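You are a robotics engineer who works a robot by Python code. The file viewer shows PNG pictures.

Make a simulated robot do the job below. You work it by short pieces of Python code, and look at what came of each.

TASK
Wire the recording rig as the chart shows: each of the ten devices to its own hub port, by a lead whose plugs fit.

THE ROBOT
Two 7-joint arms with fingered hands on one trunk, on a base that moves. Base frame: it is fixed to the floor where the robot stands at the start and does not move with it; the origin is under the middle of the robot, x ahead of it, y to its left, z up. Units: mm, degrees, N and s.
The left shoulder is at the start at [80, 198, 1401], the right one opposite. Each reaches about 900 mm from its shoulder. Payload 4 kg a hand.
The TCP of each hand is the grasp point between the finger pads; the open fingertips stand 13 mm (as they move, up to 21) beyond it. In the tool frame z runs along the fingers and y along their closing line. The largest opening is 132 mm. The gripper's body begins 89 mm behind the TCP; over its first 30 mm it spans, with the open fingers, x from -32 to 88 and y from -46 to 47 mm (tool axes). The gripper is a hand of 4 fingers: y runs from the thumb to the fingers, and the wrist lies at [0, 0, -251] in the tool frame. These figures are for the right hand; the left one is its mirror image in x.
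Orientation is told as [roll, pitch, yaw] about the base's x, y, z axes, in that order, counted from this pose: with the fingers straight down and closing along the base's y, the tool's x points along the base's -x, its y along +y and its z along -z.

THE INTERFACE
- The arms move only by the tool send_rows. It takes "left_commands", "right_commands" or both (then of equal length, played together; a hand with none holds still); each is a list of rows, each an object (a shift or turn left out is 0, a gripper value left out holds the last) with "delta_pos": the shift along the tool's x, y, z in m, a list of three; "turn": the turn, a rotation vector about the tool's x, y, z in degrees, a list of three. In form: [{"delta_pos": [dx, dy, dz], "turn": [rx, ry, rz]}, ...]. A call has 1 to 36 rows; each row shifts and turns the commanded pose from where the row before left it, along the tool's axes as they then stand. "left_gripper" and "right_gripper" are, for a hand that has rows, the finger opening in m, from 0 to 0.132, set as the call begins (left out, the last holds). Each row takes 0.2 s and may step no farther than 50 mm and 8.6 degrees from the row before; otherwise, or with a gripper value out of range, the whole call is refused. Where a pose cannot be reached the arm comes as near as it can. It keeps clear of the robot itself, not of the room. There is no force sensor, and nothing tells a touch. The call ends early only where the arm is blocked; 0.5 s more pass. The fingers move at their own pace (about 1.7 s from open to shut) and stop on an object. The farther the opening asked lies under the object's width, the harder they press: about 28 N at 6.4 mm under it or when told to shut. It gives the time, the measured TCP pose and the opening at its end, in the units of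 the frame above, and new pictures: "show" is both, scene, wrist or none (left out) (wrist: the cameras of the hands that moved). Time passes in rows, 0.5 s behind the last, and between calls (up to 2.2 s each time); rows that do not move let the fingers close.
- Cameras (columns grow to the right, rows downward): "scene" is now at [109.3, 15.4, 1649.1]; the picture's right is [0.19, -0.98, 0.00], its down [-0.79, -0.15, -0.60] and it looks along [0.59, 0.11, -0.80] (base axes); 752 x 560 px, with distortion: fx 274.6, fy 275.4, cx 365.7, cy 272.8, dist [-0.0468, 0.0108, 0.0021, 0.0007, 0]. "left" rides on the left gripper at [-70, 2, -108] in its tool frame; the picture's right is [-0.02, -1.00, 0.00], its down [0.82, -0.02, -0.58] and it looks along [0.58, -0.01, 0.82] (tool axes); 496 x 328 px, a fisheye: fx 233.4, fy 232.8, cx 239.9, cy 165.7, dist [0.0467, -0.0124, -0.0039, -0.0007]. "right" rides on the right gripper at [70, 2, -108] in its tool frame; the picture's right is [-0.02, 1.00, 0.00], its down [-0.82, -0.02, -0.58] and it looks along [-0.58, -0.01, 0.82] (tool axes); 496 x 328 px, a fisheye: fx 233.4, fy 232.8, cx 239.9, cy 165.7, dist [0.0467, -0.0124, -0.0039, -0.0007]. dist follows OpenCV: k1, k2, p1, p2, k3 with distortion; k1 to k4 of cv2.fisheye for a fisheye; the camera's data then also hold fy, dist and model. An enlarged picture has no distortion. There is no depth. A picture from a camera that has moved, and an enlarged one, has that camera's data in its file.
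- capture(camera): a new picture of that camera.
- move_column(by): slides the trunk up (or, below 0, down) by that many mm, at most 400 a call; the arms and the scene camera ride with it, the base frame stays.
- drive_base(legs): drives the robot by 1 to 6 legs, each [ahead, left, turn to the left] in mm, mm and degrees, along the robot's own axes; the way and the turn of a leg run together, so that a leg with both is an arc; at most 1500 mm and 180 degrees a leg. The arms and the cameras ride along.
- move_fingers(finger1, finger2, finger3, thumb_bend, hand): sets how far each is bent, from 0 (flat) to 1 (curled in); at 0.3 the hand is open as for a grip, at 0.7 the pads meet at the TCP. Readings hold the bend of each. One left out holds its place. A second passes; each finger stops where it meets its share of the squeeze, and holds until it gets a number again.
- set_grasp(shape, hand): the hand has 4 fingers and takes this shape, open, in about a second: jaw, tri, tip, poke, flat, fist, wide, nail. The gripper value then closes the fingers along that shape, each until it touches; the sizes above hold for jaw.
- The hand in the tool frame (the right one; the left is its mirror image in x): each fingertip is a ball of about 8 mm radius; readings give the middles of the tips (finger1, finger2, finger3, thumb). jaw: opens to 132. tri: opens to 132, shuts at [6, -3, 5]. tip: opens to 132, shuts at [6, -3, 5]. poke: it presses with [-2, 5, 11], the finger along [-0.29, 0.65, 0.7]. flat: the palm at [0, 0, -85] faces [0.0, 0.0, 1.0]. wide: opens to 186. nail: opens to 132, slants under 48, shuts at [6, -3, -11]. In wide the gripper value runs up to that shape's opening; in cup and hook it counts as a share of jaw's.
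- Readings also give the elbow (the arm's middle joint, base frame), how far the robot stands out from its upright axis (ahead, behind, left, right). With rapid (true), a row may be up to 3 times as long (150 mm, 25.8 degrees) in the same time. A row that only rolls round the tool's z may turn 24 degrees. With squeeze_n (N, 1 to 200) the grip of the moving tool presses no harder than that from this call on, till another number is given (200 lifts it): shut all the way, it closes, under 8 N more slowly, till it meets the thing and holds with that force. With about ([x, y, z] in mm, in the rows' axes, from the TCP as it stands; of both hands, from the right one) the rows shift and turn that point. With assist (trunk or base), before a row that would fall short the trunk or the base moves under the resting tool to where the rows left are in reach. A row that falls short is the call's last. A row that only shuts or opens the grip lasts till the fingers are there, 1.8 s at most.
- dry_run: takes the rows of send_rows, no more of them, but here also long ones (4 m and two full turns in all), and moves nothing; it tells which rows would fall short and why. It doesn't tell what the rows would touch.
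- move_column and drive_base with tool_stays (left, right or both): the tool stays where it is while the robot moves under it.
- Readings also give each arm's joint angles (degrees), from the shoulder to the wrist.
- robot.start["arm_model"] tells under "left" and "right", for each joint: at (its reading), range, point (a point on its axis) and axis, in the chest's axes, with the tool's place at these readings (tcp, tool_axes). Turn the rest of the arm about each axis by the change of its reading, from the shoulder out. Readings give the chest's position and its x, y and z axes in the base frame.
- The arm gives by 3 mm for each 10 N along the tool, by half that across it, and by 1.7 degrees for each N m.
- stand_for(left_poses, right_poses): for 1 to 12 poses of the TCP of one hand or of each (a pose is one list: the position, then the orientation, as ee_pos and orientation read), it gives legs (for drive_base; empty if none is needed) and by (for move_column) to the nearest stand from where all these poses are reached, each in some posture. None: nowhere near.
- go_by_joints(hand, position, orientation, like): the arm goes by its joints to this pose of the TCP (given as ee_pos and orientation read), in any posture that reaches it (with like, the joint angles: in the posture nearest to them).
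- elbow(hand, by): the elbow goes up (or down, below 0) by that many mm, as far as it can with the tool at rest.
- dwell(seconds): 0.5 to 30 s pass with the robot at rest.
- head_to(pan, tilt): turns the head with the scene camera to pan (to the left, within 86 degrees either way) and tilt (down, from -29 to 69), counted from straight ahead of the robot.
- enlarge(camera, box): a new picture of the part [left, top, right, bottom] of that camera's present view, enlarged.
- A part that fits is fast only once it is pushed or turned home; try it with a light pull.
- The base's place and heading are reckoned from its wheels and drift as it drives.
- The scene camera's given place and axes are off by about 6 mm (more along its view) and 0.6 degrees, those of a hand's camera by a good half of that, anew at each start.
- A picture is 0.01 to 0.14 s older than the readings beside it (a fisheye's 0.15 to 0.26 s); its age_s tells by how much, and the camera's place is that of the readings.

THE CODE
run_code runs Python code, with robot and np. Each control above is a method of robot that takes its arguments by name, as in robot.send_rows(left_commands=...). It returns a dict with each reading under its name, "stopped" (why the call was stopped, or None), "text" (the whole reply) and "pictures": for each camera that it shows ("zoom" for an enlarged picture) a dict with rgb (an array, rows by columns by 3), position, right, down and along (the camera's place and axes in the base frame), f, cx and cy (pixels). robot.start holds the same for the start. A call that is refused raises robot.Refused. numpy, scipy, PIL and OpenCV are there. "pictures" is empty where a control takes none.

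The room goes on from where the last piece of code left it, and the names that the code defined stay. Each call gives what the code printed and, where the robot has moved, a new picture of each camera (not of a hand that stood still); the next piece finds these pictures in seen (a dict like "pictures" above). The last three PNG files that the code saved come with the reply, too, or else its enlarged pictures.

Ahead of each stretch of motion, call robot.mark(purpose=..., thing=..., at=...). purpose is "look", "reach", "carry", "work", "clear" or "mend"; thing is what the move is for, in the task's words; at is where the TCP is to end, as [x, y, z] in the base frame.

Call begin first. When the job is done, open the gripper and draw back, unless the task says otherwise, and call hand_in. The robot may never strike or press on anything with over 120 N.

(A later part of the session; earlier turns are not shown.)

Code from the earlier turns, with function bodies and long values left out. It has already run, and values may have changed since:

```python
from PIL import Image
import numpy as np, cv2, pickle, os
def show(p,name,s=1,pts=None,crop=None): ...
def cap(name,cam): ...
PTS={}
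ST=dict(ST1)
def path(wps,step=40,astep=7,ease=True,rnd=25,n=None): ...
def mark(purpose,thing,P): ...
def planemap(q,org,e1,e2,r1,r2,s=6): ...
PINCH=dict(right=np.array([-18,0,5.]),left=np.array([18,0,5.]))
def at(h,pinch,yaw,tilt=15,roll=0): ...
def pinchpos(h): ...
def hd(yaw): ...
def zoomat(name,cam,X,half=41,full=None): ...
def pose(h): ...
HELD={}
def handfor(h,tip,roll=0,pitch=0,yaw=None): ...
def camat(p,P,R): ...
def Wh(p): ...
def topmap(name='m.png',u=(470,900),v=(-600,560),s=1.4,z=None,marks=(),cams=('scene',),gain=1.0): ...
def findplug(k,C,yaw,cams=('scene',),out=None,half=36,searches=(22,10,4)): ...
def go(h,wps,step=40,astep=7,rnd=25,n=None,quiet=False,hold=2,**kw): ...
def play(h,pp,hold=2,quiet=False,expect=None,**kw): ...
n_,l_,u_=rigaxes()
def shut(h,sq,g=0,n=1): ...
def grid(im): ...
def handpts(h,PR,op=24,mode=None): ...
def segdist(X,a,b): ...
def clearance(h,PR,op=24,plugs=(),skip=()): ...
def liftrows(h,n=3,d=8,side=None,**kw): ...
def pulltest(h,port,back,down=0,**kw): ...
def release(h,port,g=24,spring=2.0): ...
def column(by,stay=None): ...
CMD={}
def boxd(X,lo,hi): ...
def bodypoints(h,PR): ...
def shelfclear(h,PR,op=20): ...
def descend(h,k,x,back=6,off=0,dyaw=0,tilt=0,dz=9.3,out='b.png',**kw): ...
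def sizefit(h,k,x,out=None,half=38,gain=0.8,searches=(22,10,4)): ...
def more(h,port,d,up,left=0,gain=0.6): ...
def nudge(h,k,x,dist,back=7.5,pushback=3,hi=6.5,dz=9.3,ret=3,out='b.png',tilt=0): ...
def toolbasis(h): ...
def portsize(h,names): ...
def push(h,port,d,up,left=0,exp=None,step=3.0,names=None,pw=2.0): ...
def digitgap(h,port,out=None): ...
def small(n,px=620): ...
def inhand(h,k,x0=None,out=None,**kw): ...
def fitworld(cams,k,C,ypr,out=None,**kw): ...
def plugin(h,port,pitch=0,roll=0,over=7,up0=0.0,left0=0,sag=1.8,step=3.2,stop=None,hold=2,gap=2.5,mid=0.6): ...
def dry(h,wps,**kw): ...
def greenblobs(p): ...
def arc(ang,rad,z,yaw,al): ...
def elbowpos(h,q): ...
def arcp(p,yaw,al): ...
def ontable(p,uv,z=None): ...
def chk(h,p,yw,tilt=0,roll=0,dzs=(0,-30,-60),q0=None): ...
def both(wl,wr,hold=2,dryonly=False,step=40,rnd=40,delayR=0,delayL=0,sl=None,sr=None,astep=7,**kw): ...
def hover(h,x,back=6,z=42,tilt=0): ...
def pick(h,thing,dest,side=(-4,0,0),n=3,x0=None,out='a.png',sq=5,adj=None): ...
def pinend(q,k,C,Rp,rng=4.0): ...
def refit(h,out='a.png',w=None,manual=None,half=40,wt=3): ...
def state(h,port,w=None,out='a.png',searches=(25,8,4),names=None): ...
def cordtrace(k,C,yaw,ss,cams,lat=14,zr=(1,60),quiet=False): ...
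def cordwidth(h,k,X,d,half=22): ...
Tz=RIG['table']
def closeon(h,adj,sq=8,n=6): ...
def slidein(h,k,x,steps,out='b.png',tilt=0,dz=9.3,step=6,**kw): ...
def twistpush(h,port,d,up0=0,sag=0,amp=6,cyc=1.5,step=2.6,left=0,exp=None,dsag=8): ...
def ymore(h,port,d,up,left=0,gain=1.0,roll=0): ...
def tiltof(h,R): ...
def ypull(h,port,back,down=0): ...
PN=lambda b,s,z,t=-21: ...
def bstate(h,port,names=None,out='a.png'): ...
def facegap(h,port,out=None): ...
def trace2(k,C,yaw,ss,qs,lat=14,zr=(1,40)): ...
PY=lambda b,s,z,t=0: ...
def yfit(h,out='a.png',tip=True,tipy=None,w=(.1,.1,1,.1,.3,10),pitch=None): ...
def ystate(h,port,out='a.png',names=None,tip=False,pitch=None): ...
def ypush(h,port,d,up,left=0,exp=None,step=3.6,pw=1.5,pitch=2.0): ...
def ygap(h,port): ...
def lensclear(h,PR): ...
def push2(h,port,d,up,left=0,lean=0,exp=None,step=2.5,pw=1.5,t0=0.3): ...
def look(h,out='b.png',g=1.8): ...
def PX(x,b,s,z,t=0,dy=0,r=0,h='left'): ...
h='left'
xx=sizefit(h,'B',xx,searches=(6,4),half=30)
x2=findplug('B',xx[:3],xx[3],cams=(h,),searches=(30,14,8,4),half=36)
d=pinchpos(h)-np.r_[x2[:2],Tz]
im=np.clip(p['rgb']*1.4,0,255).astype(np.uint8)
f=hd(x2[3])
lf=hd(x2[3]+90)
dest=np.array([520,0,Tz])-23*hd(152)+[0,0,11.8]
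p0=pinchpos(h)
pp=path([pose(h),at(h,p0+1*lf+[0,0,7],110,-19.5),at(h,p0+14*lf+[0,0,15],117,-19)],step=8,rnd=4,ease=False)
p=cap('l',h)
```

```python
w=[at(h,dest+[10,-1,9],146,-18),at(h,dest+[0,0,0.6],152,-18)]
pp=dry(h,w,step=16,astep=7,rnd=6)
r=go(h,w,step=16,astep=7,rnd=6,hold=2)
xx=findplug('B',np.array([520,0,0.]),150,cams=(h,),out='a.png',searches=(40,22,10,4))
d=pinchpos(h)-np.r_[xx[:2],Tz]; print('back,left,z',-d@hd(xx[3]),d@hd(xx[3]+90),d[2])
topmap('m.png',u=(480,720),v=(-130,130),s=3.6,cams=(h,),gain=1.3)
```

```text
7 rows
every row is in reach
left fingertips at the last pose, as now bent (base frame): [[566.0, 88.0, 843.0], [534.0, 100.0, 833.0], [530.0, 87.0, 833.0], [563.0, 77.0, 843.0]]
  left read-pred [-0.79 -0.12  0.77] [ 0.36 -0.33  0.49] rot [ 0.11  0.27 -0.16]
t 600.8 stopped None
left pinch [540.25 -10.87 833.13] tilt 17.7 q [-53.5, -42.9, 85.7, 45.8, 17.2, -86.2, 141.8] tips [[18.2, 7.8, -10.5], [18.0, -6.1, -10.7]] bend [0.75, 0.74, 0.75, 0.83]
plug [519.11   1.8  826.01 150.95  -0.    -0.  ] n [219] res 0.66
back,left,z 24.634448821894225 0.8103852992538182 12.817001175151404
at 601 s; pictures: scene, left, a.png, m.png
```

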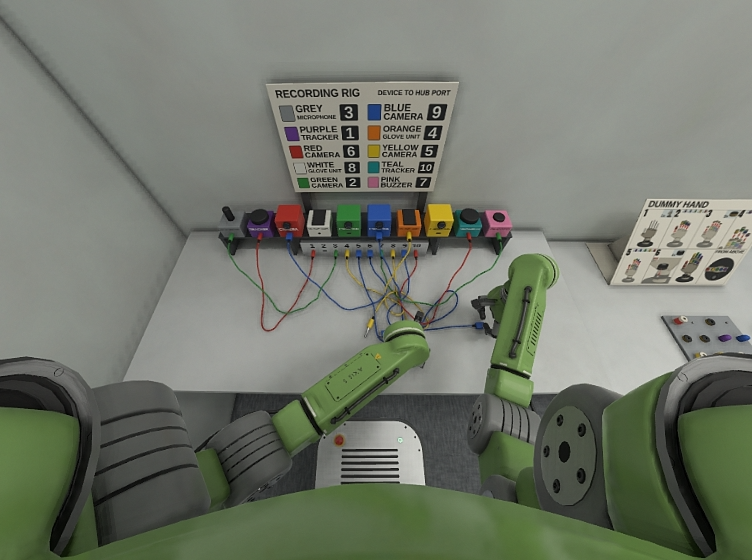

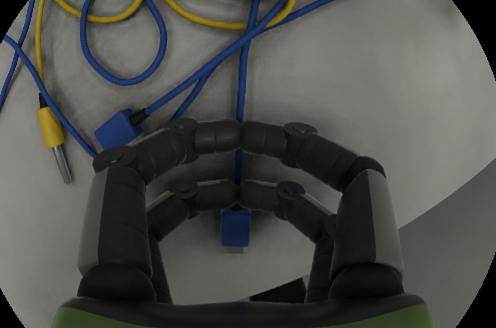

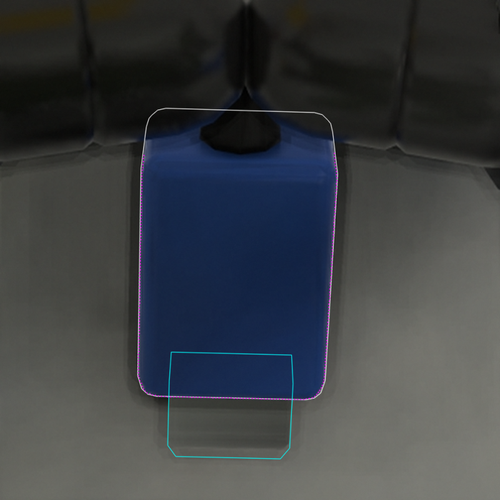

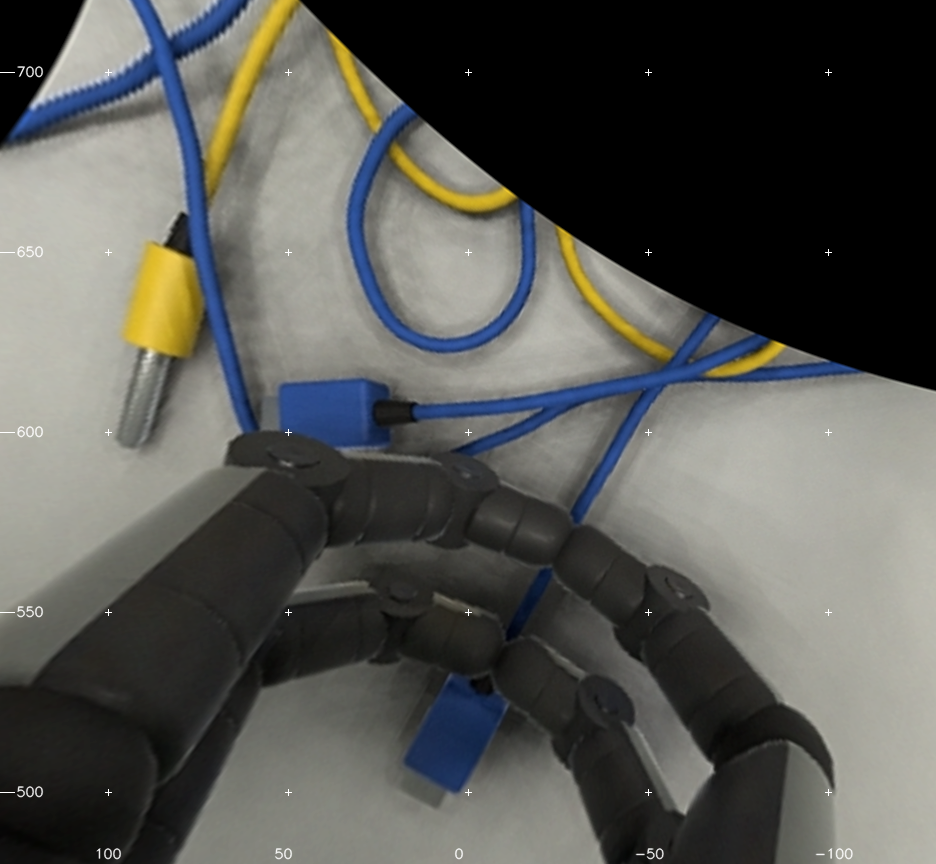

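```python
p0=pinchpos(h); mark('clear','blue plug for hub port 2, set aside',at(h,p0+[0,0,25],150,-15)[0])
r=shut(h,24,g=26)
xy=findplug('B',np.array([606,35,0.]),92,cams=(h,),searches=(40,22,10,4))
mark('reach','blue plug for the green camera',PX(xy,7.5,0,9.2,-4.5)[0])
w=[at(h,p0+[3,2,22],146,-15),PX(xy,12,0,44,-5)]
r=go(h,w,step=30,astep=7.5,rnd=12)
xy=findplug('B',xy[:3],xy[3],cams=(h,),out='a.png',searches=(40,22,10,4)); xy=sizefit(h,'B',xy,searches=(6,4))
topmap('m.png',u=(540,680),v=(-70,100),s=5,cams=(h,),gain=1.3)
topmap('b.png',u=(470,800),v=(-330,170),s=2.2)
```

```text
t 602.0 w 24.5 [[-17.7, 20.9, -10.7], [17.7, 20.9, -11.2], [18.7, -21.1, -11.1], [-18.1, -21.3, -10.7]]
plug [604.32  35.02 826.01  94.68  -0.     0.  ] n [145] res 0.55
  left read-pred [-0.17 -0.39 -0.52] [-0.69  0.51 -0.15] rot [ 0.04 -0.13 -0.18]
t 604.5 stopped None
left pinch [605.11  23.09 864.15] tilt 5.0 q [-39.4, -23.5, 81.5, 36.0, 39.1, -110.0, 79.7] tips [[17.7, 20.9, -11.2], [18.7, -21.1, -11.1]] bend [0.68, 0.67, 0.67, 0.51]
plug [604.57  36.39 826.01  92.68  -0.     0.  ] n [244] res 0.48
plug [604.54  36.02 826.64  92.67  -0.    -0.  ] n [232] res 0.40
height corr -0.50
plug [604.54  36.11 826.01  92.67  -0.    -0.  ] n [232] res 0.42
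at 605 s; pictures: scene, left, a.png, m.png, b.png
```

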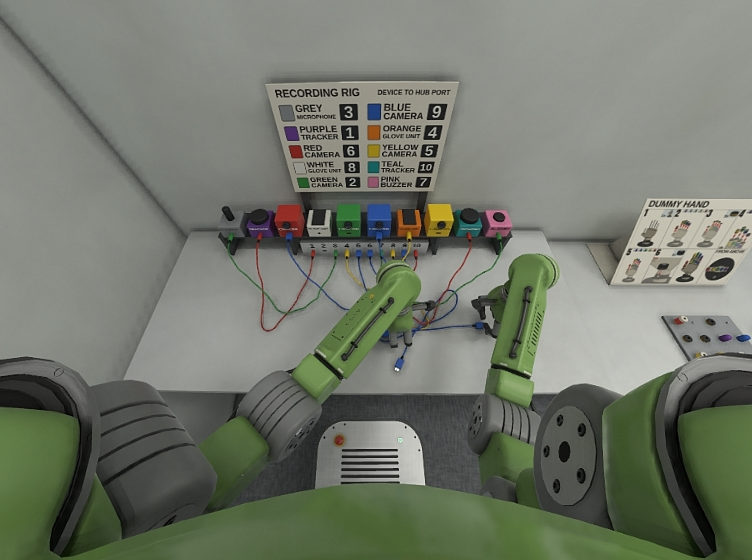

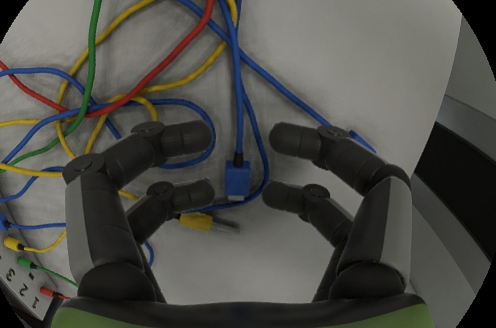

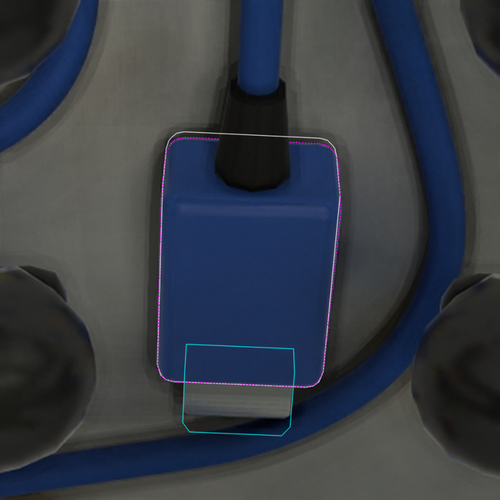

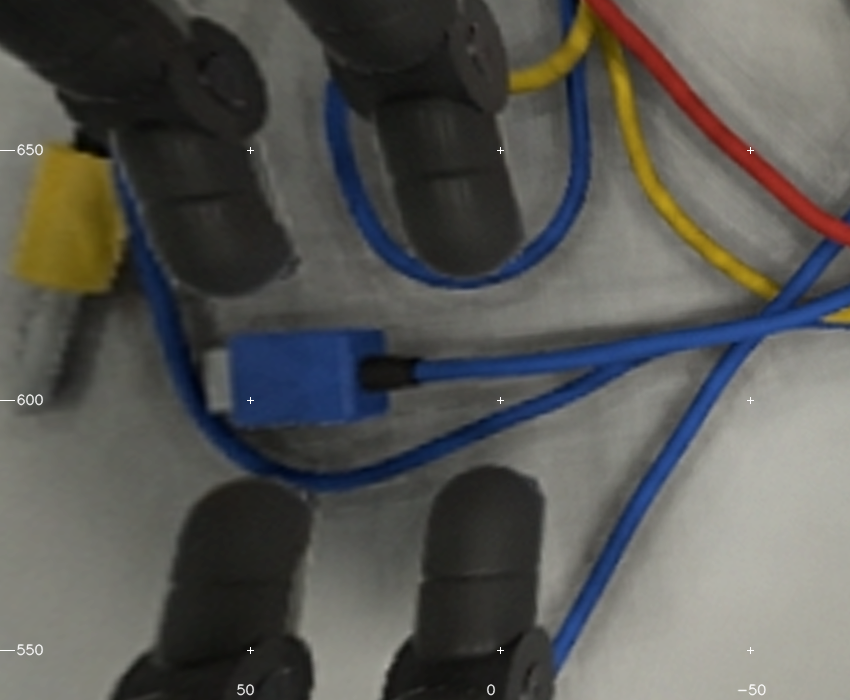

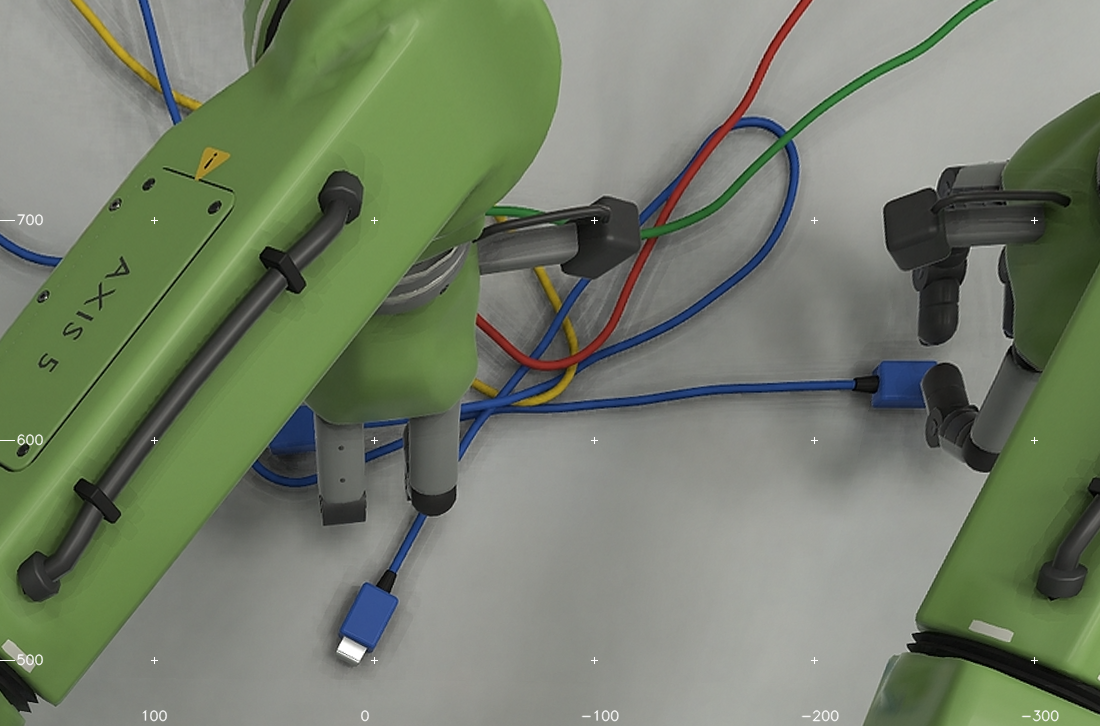

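```python
y=fitworld([h],'B',xy[:3],[xy[3],0,0],'a.png',searches=(10,6,4),w=(.02,.02,.3,.02,.05,.3),half=36); print(y)
xy=np.r_[y[:4],0,0]
r=go(h,[PX(xy,22,0,24,-4.5),PX(xy,21.6,0,9.9,-4.5)],step=10,astep=4,rnd=5,gl=9.5)
P,R=pose(h); B=toolbasis(h); x0=np.r_[B.T@(R.T@(y[:3]-P)-PINCH[h]),0,y[4]+4.5,0]; HELD[h]=('B',x0); print('expected',x0)
x=inhand(h,'B',x0,out='b.png',searches=(40,22,10,4),w=[.1,.1,1,.1,.3,.3])
p=cap('l',h); show(p,'m.png',s=2)
```

```text
plug [604.6   36.22 826.58  92.67  -6.57  -0.13] n [241] res 0.14
[604.6   36.22 826.58  92.67  -6.57  -0.13]
  left read-pred [-0.78  0.33  1.34] [-1.08  0.89  0.38] rot [0.03 0.15 0.28]
t 606.2 stopped None
left pinch [605.08  14.93 830.65] tilt 4.5 q [-40.5, -19.2, 75.2, 33.8, 36.3, -104.9, 76.5] tips [[18.2, 12.0, -10.6], [18.0, -12.4, -10.7]] bend [0.73, 0.73, 0.72, 0.57]
expected [21.54 -0.62 -2.4   0.   -2.07  0.  ]
in hand [32.89  0.58 -9.29  0.51  0.64 26.  ] +- [0.26 0.02 0.17 0.13 0.64 0.74] n 128 res 0.29
at 606 s; pictures: scene, left, a.png, b.png, m.png
```

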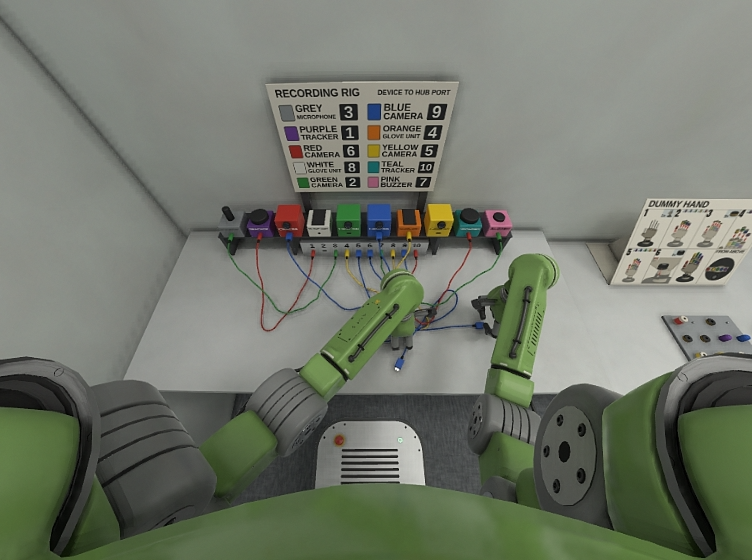

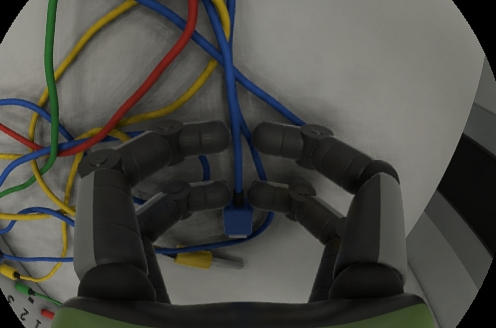

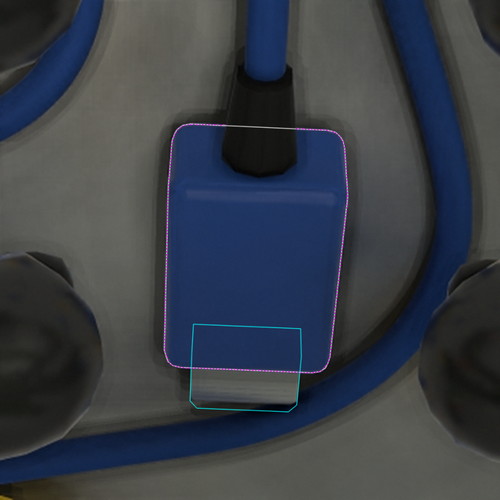

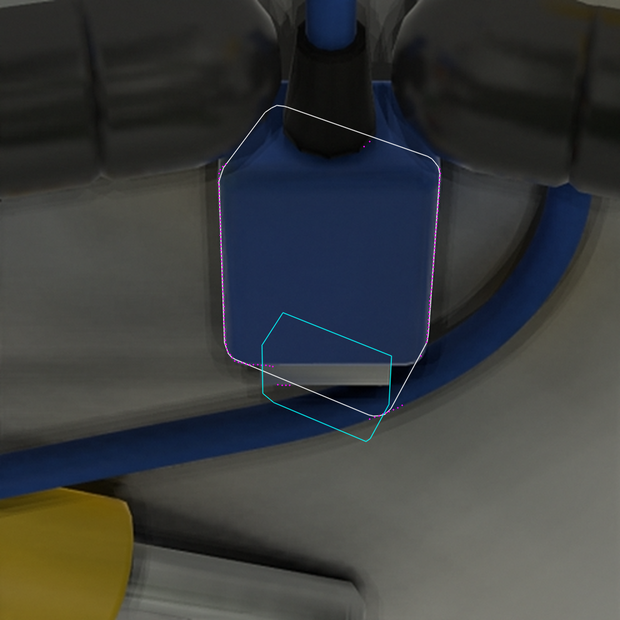

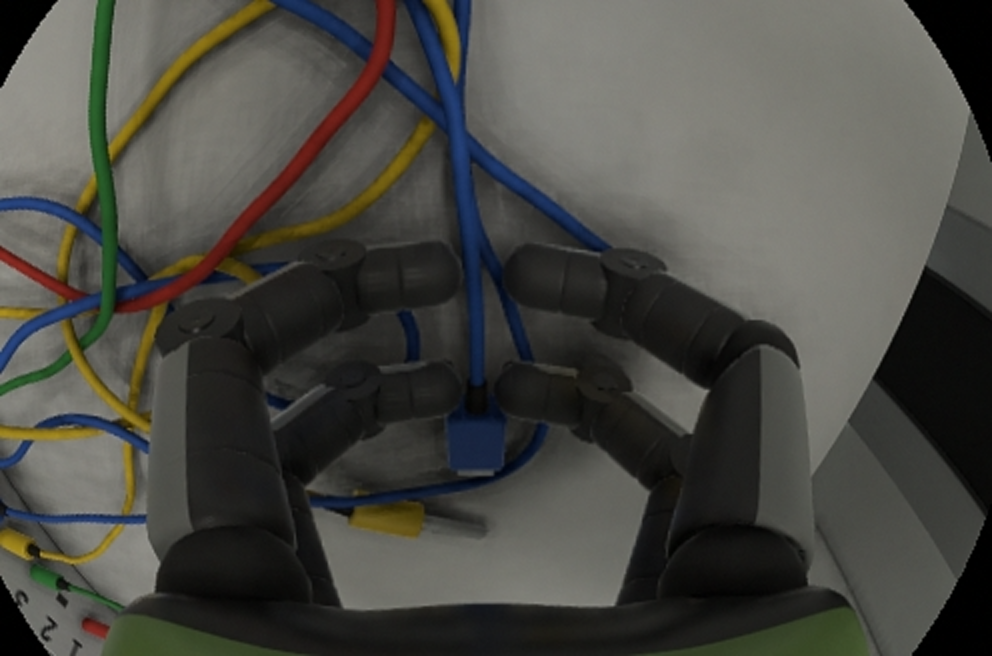

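```python
x=inhand(h,'B',x0,out='b.png',searches=(8,5,3),w=[.1,.1,1,.1,.3,2])
f=hd(xy[3]); lf=hd(xy[3]+90); port='green'
if abs(x[1])<2 and 19<x[0]<24:
    dest=at(h,PTS[port]-33*n_+[0,0,3],0,0)[0]
    x=pick(h,'blue plug for the green camera',dest,side=4*f,adj=np.clip(x[0]-20.8,0,1.5)*f+x[1]*0.8*lf+np.array([0,0,-0.2]),x0=np.array([22,0,-2.8,0,0,0.]))
p=cap('l',h); show(p,'m.png',s=2)
```

```text
in hand [20.67  0.24 -2.7   0.5  -1.98 -0.51] +- [0.16 0.02 0.12 0.1  0.48 0.27] n 150 res 0.12
w 0.0 [[-17.1, 8.4, -9.9], [17.5, 9.0, -11.2], [17.3, -10.4, -11.1], [-18.1, -6.6, -10.5]]
  left read-pred [ 0.55 -0.58  0.72] [0.08 1.42 1.09] rot [-0.03 -0.04  0.04]
t 609.1 w 0.0 [[-18.6, 6.3, -10.8], [17.9, 8.0, -11.2], [17.7, -9.1, -11.6], [-18.5, -6.3, -11.3]]
in hand [21.31  1.08 -4.13  0.72 -6.22  0.11] +- [0.29 0.02 0.15 0.14 1.2  0.26] n 127 res 0.14
at 609 s; pictures: scene, left, b.png, a.png, m.png
```

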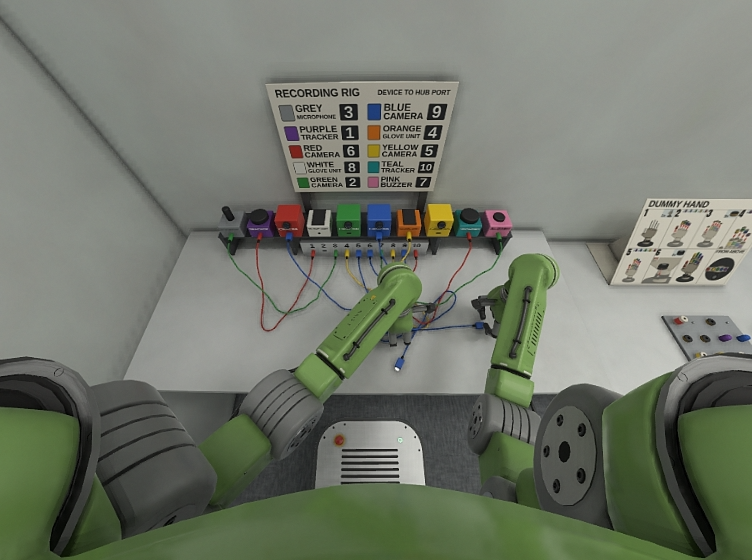

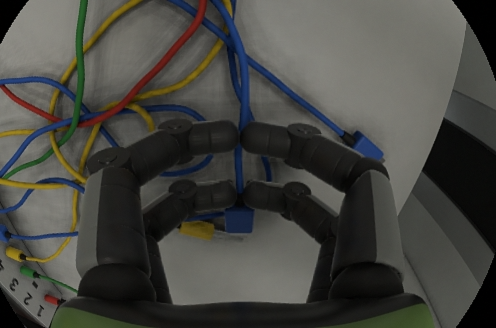

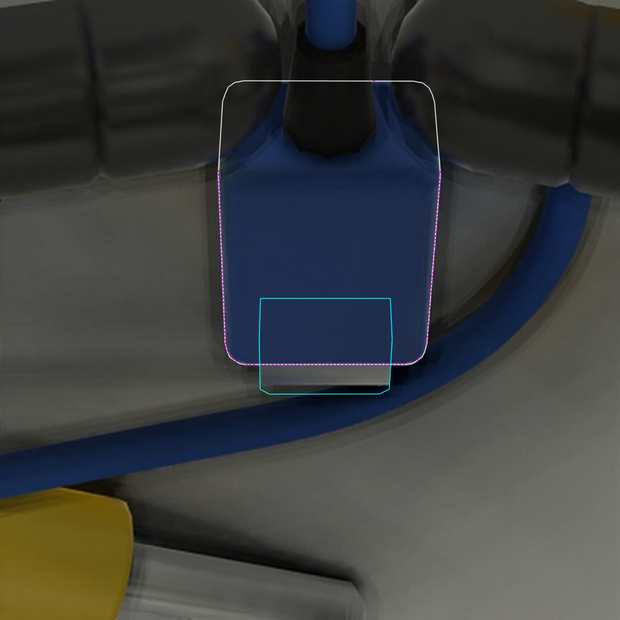

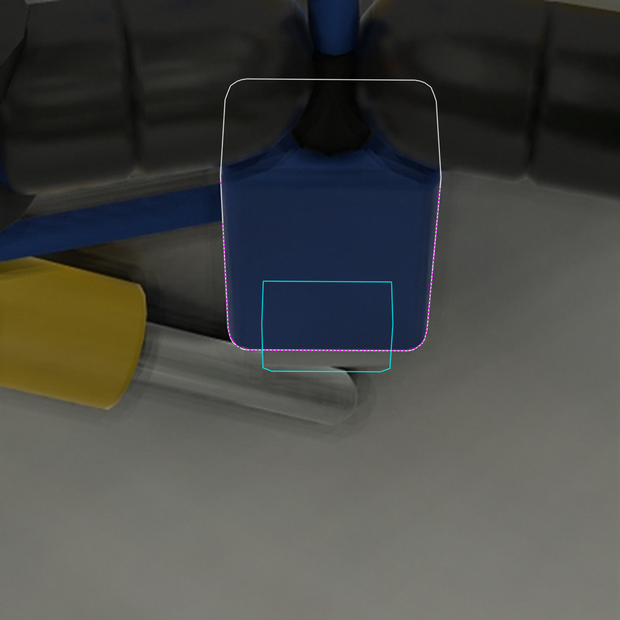

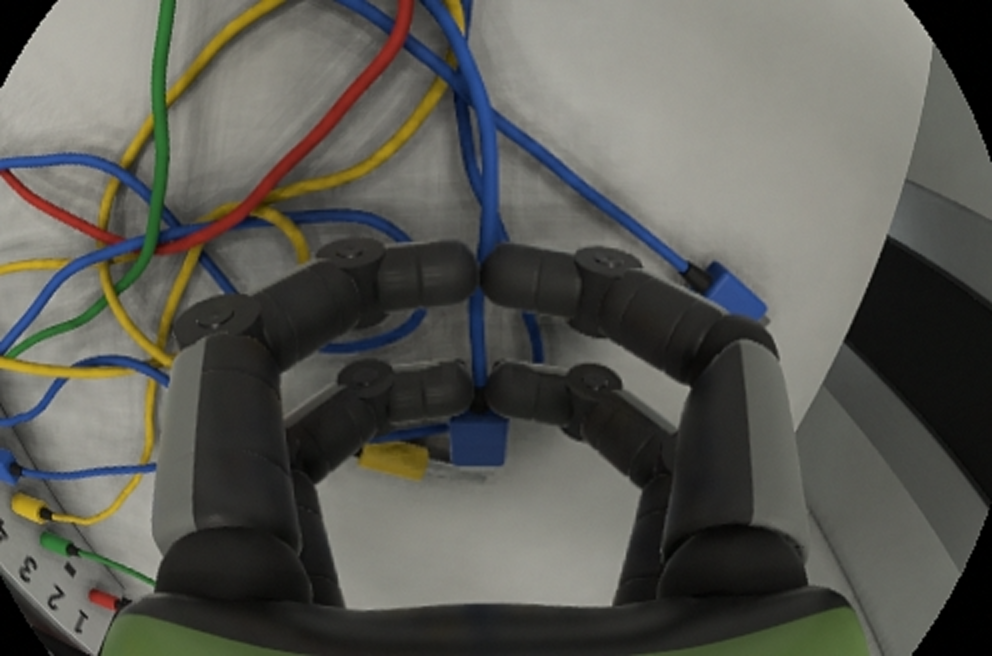

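```python
w=[at(h,[630,58,895],76,-2),at(h,[700,105,928],45,2)]
r=go(h,w,step=24,astep=7,rnd=30,hold=1)
topmap('m.png',u=(450,800),v=(-330,170),s=2.2)
print(ST['left_fingertips'])
```

```text
left read-pred [ 1.27  1.13 -1.08] [-0.19  1.09 -0.56] rot [ 0.15  0.03 -0.17]
t 611.4 stopped None
left pinch [700.41 105.68 927.47] tilt 2.1 q [-26.7, -14.1, 80.4, 36.6, 43.5, -127.8, 26.8] tips [[18.0, 7.4, -10.9], [17.7, -9.1, -11.6]] bend [0.75, 0.75, 0.74, 0.85]
[[-18.6, 6.3, -10.8], [18.0, 7.4, -10.9], [17.7, -9.1, -11.6], [-18.5, -6.3, -11.3]]
at 611 s; pictures: scene, left, m.png
```

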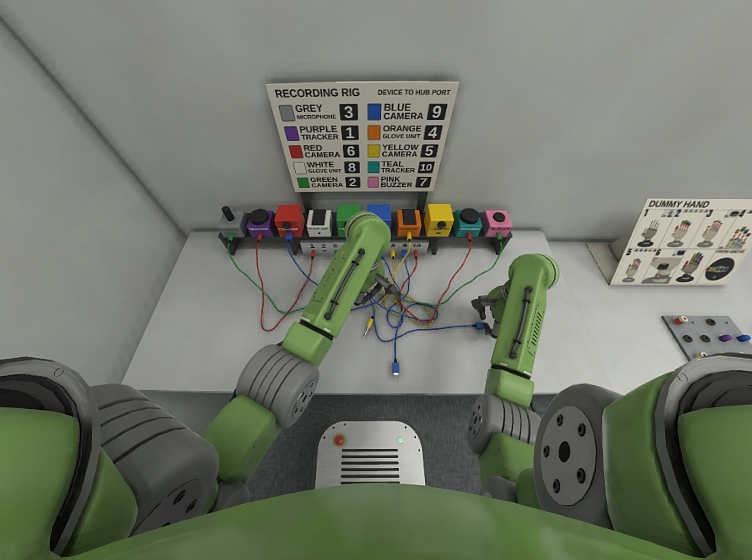

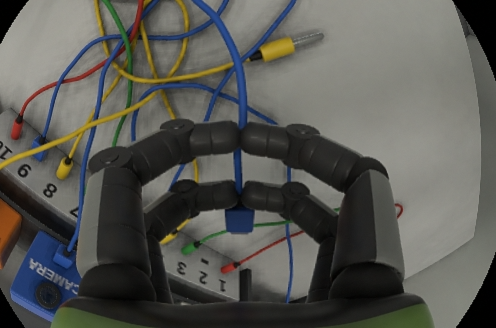

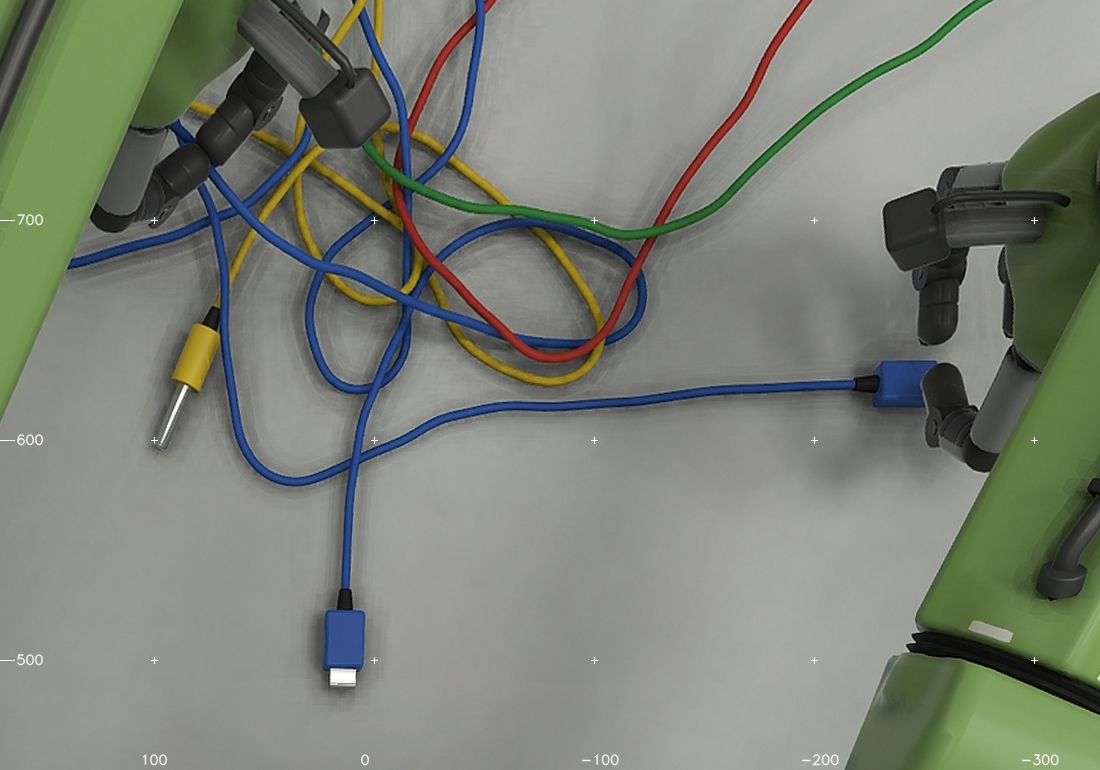

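```python
x=inhand(h,'B',out='a.png',w=[.1,.1,1,.1,.3,.3],searches=(20,8,4))
T1=handfor(h,PTS[port]-30*n_+1*u_,0,0.5); print(tiltof(h,T1[1]))
r=go(h,[at(h,[765,136,942],14,4),T1],step=22,astep=7,rnd=25)
e=state(h,port)
topmap('m.png',u=(450,800),v=(-330,170),s=2.2)
```

```text
in hand [21.61  1.29 -4.76  1.03 -7.04  0.84] +- [0.29 0.02 0.14 0.11 0.97 0.25] n 135 res 0.11
(np.float64(7.550470927618084), np.float64(-1.6309042923369397), np.float64(-0.7092136195947161))
  left read-pred [-0.35 -0.14  0.38] [-1.18  0.95  0.26] rot [-0.36 -0.21  0.01]
t 613.6 stopped None
left pinch [809.9  143.04 941.16] tilt 7.8 q [-15.9, 3.9, 61.6, 40.4, 40.8, -121.4, -34.2] tips [[18.0, 7.4, -10.9], [18.9, -8.0, -11.3]] bend [0.76, 0.75, 0.75, 0.85]
in hand [21.51  0.86 -4.99  0.5  -8.86  0.87] +- [0.31 0.02 0.14 0.12 1.   0.25] n 130 res 0.13
locate ['green', 'yellow'] corr [-1.1  -1.13  0.76  0.03 -0.01 -0.08] +- [0.4  0.16 0.24] max res 0.3
tip-port (in,left,up) [-31.73  -1.54   1.26] yaw -0.6 pitch -1.1 roll -0.2
pinch [808.79 141.88 941.92] tips [[-18.1, 6.3, -12.1], [18.0, 7.4, -10.9], [18.9, -8.0, -11.3], [-19.3, -5.2, -11.2]]
at 614 s; pictures: scene, left, a.png, m.png
```

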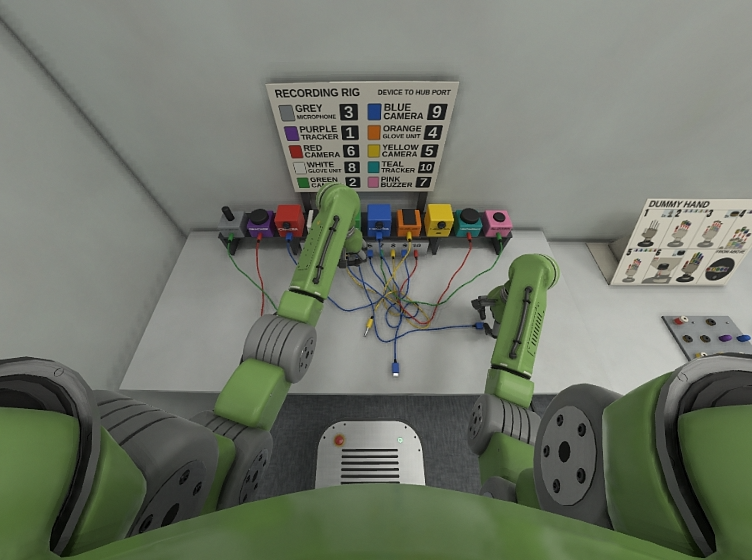

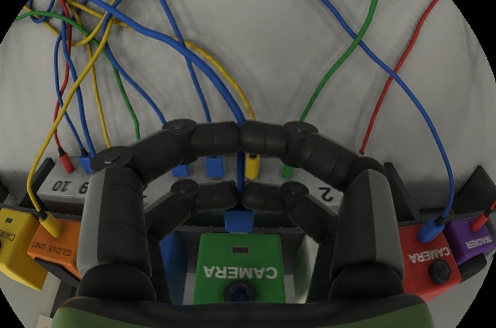

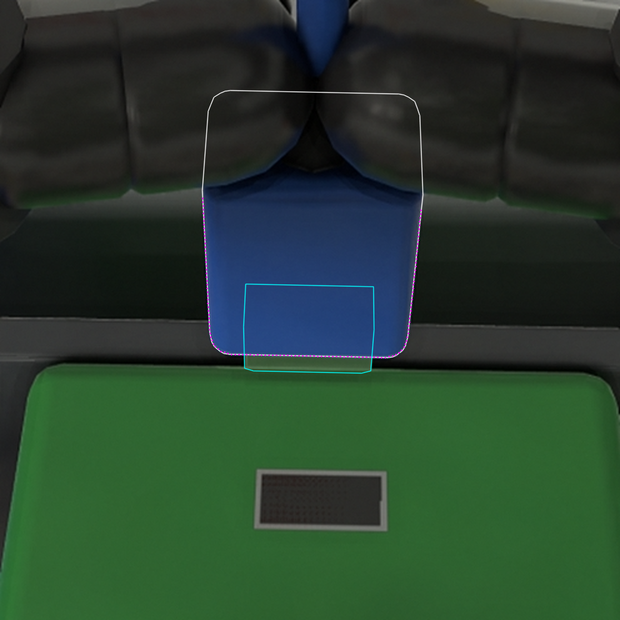

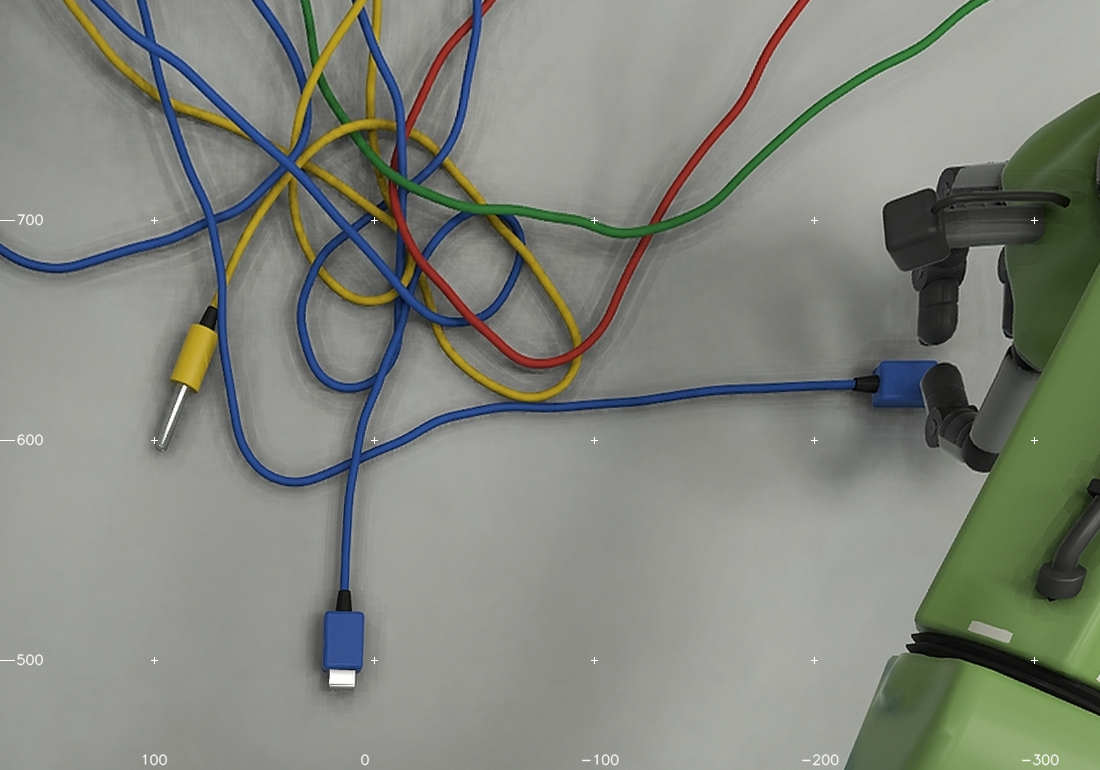

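```python
r=go(h,[handfor(h,PTS[port]-11*n_+0.2*u_,0,0.3)],step=9,astep=2.5)
e=state(h,port); look(h,g=1.5)
```

```text
left read-pred [ 0.78 -0.07 -1.37] [ 0.41  1.33 -1.76] rot [-0.07  0.18 -0.03]
t 614.9 stopped None
left pinch [829.8  142.96 939.05] tilt 9.0 q [-15.5, 8.6, 57.6, 38.7, 38.3, -117.8, -36.2] tips [[18.0, 7.4, -10.9], [17.7, -7.8, -11.1]] bend [0.76, 0.75, 0.75, 0.85]
in hand [21.2   0.89 -4.77  0.56 -8.65  0.85] +- [0.29 0.02 0.14 0.11 0.92 0.25] n 133 res 0.11
locate ['green'] corr [ 0.34 -0.16  0.69  0.   -0.01 -0.  ] +- [0.83 0.14 0.45] max res 0.1
tip-port (in,left,up) [-10.7    0.16   0.25] yaw 0.0 pitch 0.3 roll -0.1
pinch [830.14 142.81 939.74] tips [[-18.1, 6.3, -12.1], [18.0, 7.4, -10.9], [17.7, -7.8, -11.1], [-19.3, -5.2, -11.2]]
at 615 s; pictures: scene, left, a.png, b.png
```

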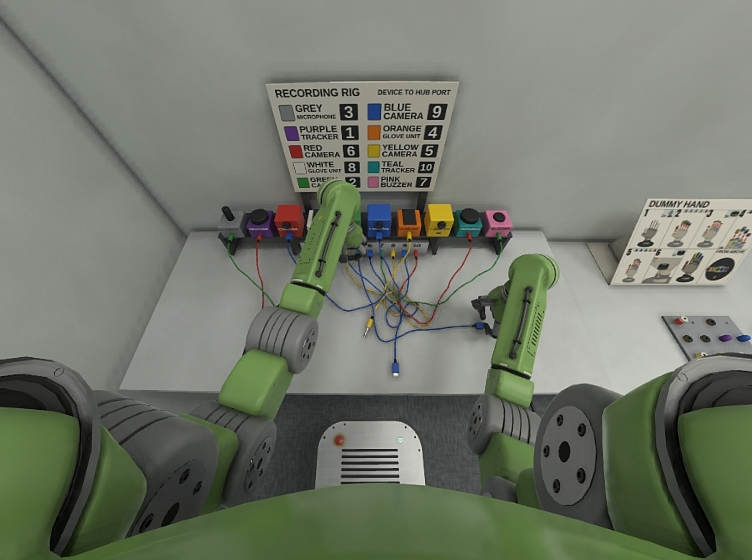

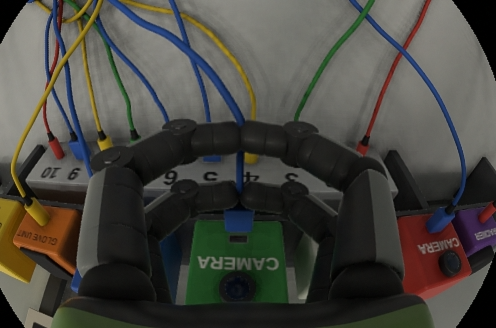

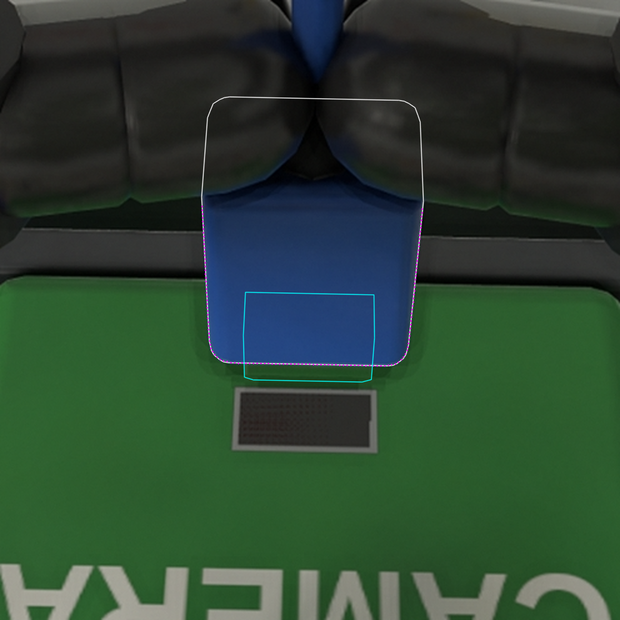

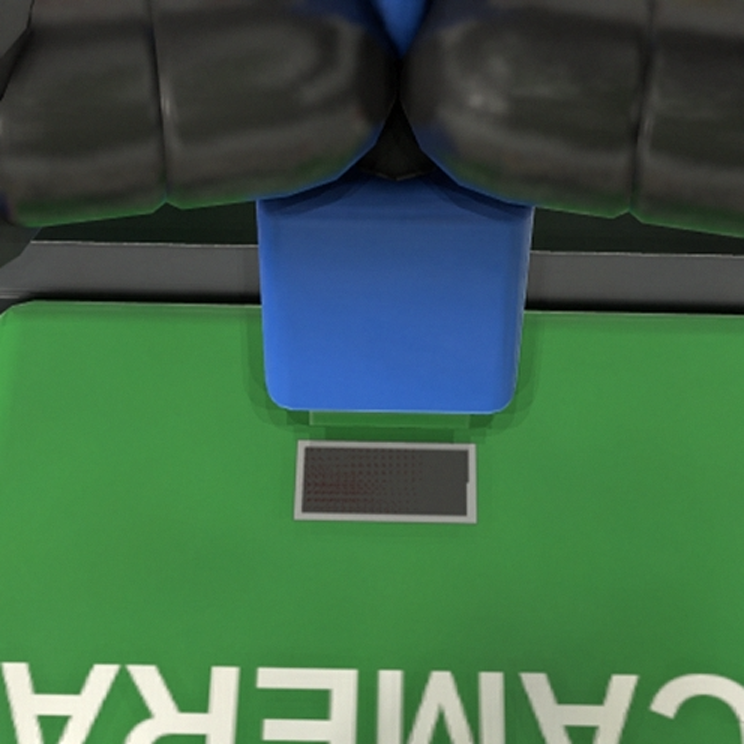

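```python
r=plugin(h,port,pitch=0.3,roll=0,over=8.2,sag=2.1,up0=0.0,left0=0,stop=4.5)
e=state(h,port); print('cmd-actual',CMD[h][0]-pose(h)[0]); look(h,g=1.5)
```

```text
left read-pred [-1.38 -0.51 -0.63] [-1.11  1.9  -0.96] rot [-0.08 -0.01  0.06]
t 616.6 stopped None
left pinch [844.79 142.82 939.35] tilt 9.0 q [-15.1, 13.1, 54.3, 36.2, 37.3, -115.9, -37.5] tips [[18.0, 7.4, -10.9], [18.0, -8.1, -11.9]] bend [0.76, 0.75, 0.75, 0.85]
chest [0.0018, -0.0003, 1.0]
in hand [20.96  0.86 -4.84  0.42 -9.09  0.62] +- [0.3  0.02 0.14 0.12 0.98 0.25] n 129 res 0.11
no ports seen
tip-port (in,left,up) [ 3.73  0.29 -0.43] yaw -0.1 pitch -0.1 roll -0.3
pinch [844.79 142.82 939.35] tips [[-18.3, 5.5, -12.3], [18.0, 7.4, -10.9], [18.0, -8.1, -11.9], [-19.3, -5.2, -11.2]]
cmd-actual [ 0.54 -0.3   0.35]
at 617 s; pictures: scene, left, a.png, b.png
```

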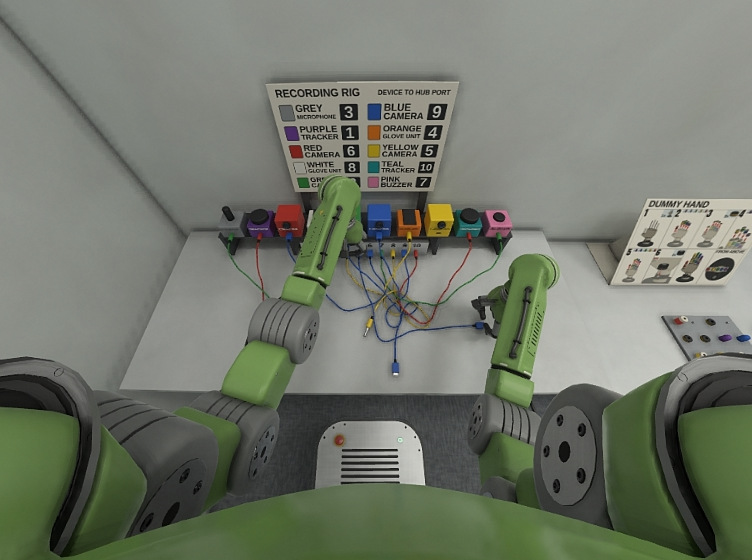

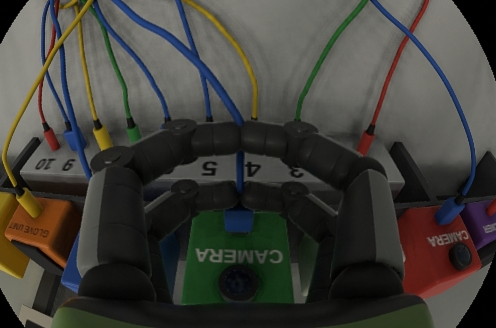

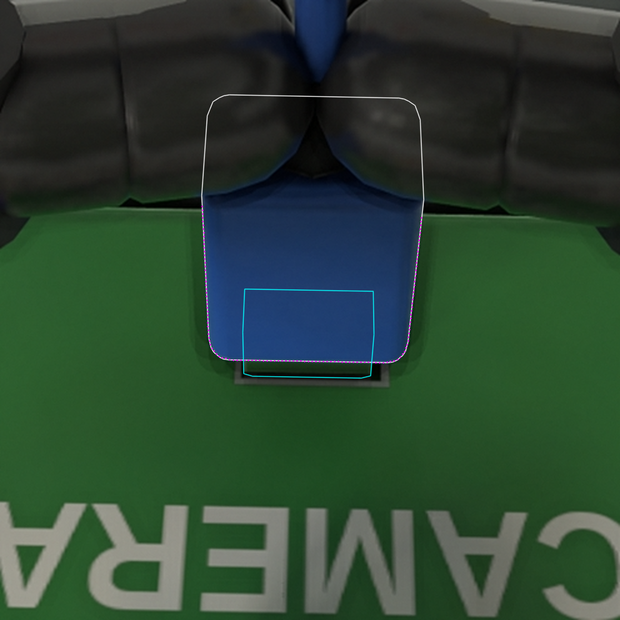

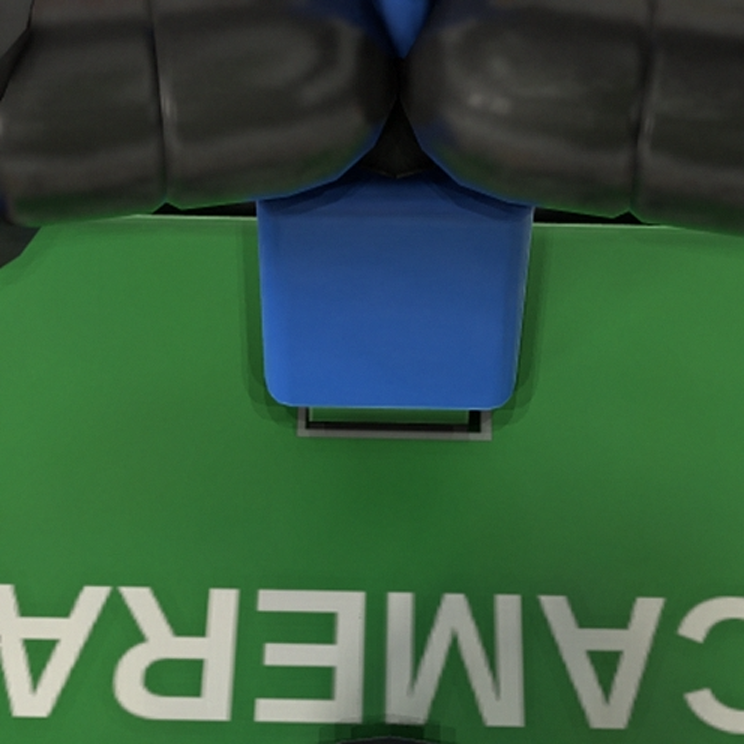

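```python
e=push2(h,port,13.8,2.5,left=0.3,lean=0,exp=6.5,step=2.6,pw=1.6); look(h,g=1.5)
def cgap(h,port):
    P,R=pose(h); q=camat(zoomat('_dg',h,PTS[port]+10*u_,34,camat(cap('_f'+h,h),P,R)),P,R)
    im=planemap(q,PTS[port],-l_,u_,(-5,5),(-2,30),20).astype(float); b=(im[...,2]-im[...,1]).mean(1); lum=im[...,2] if port!='yellow' else -im[...,0]; rr=lum.max(1)
    db=np.gradient(cv2.GaussianBlur(b.reshape(-1,1),(0,0),2).ravel()); i=40+int(np.argmin(db[40:260])); j=i+80+int(np.argmax(rr[i+80:]>(rr[i+80:i+120].mean()+rr[i+80:].max())/2))
    print('edge %.2f print %.2f gap %.2f'%(i/20-2,j/20-2,(j-i)/20)); return (j-i)/20
cgap(h,port)
```

```text
left read-pred [ 2.8  -0.25 -1.43] [ 0.93  0.95 -2.93] rot [ 0.12 -0.03 -0.19]
chest [-0.0004, -0.0009, 1.0]
in hand [ 19.76   1.11  -5.01   0.59 -10.5    0.76] +- [0.32 0.02 0.15 0.14 1.09 0.25] n 121 res 0.13
no ports seen
tip-port (in,left,up) [ 9.89  0.85 -1.03] yaw -0.1 pitch -1.5 roll -0.1
pinch [852.12 143.11 939.63] tips [[-18.3, 5.5, -12.3], [18.1, 7.2, -11.5], [18.0, -8.1, -11.9], [-19.3, -5.2, -11.2]]
cmd-actual [ 7.01 -0.55  2.57] tilt [ 9.  -1.3 -0.7] {'face': None}
edge 4.60 print 14.60 gap 10.00
at 618 s; pictures: scene, left, a.png, b.png
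```

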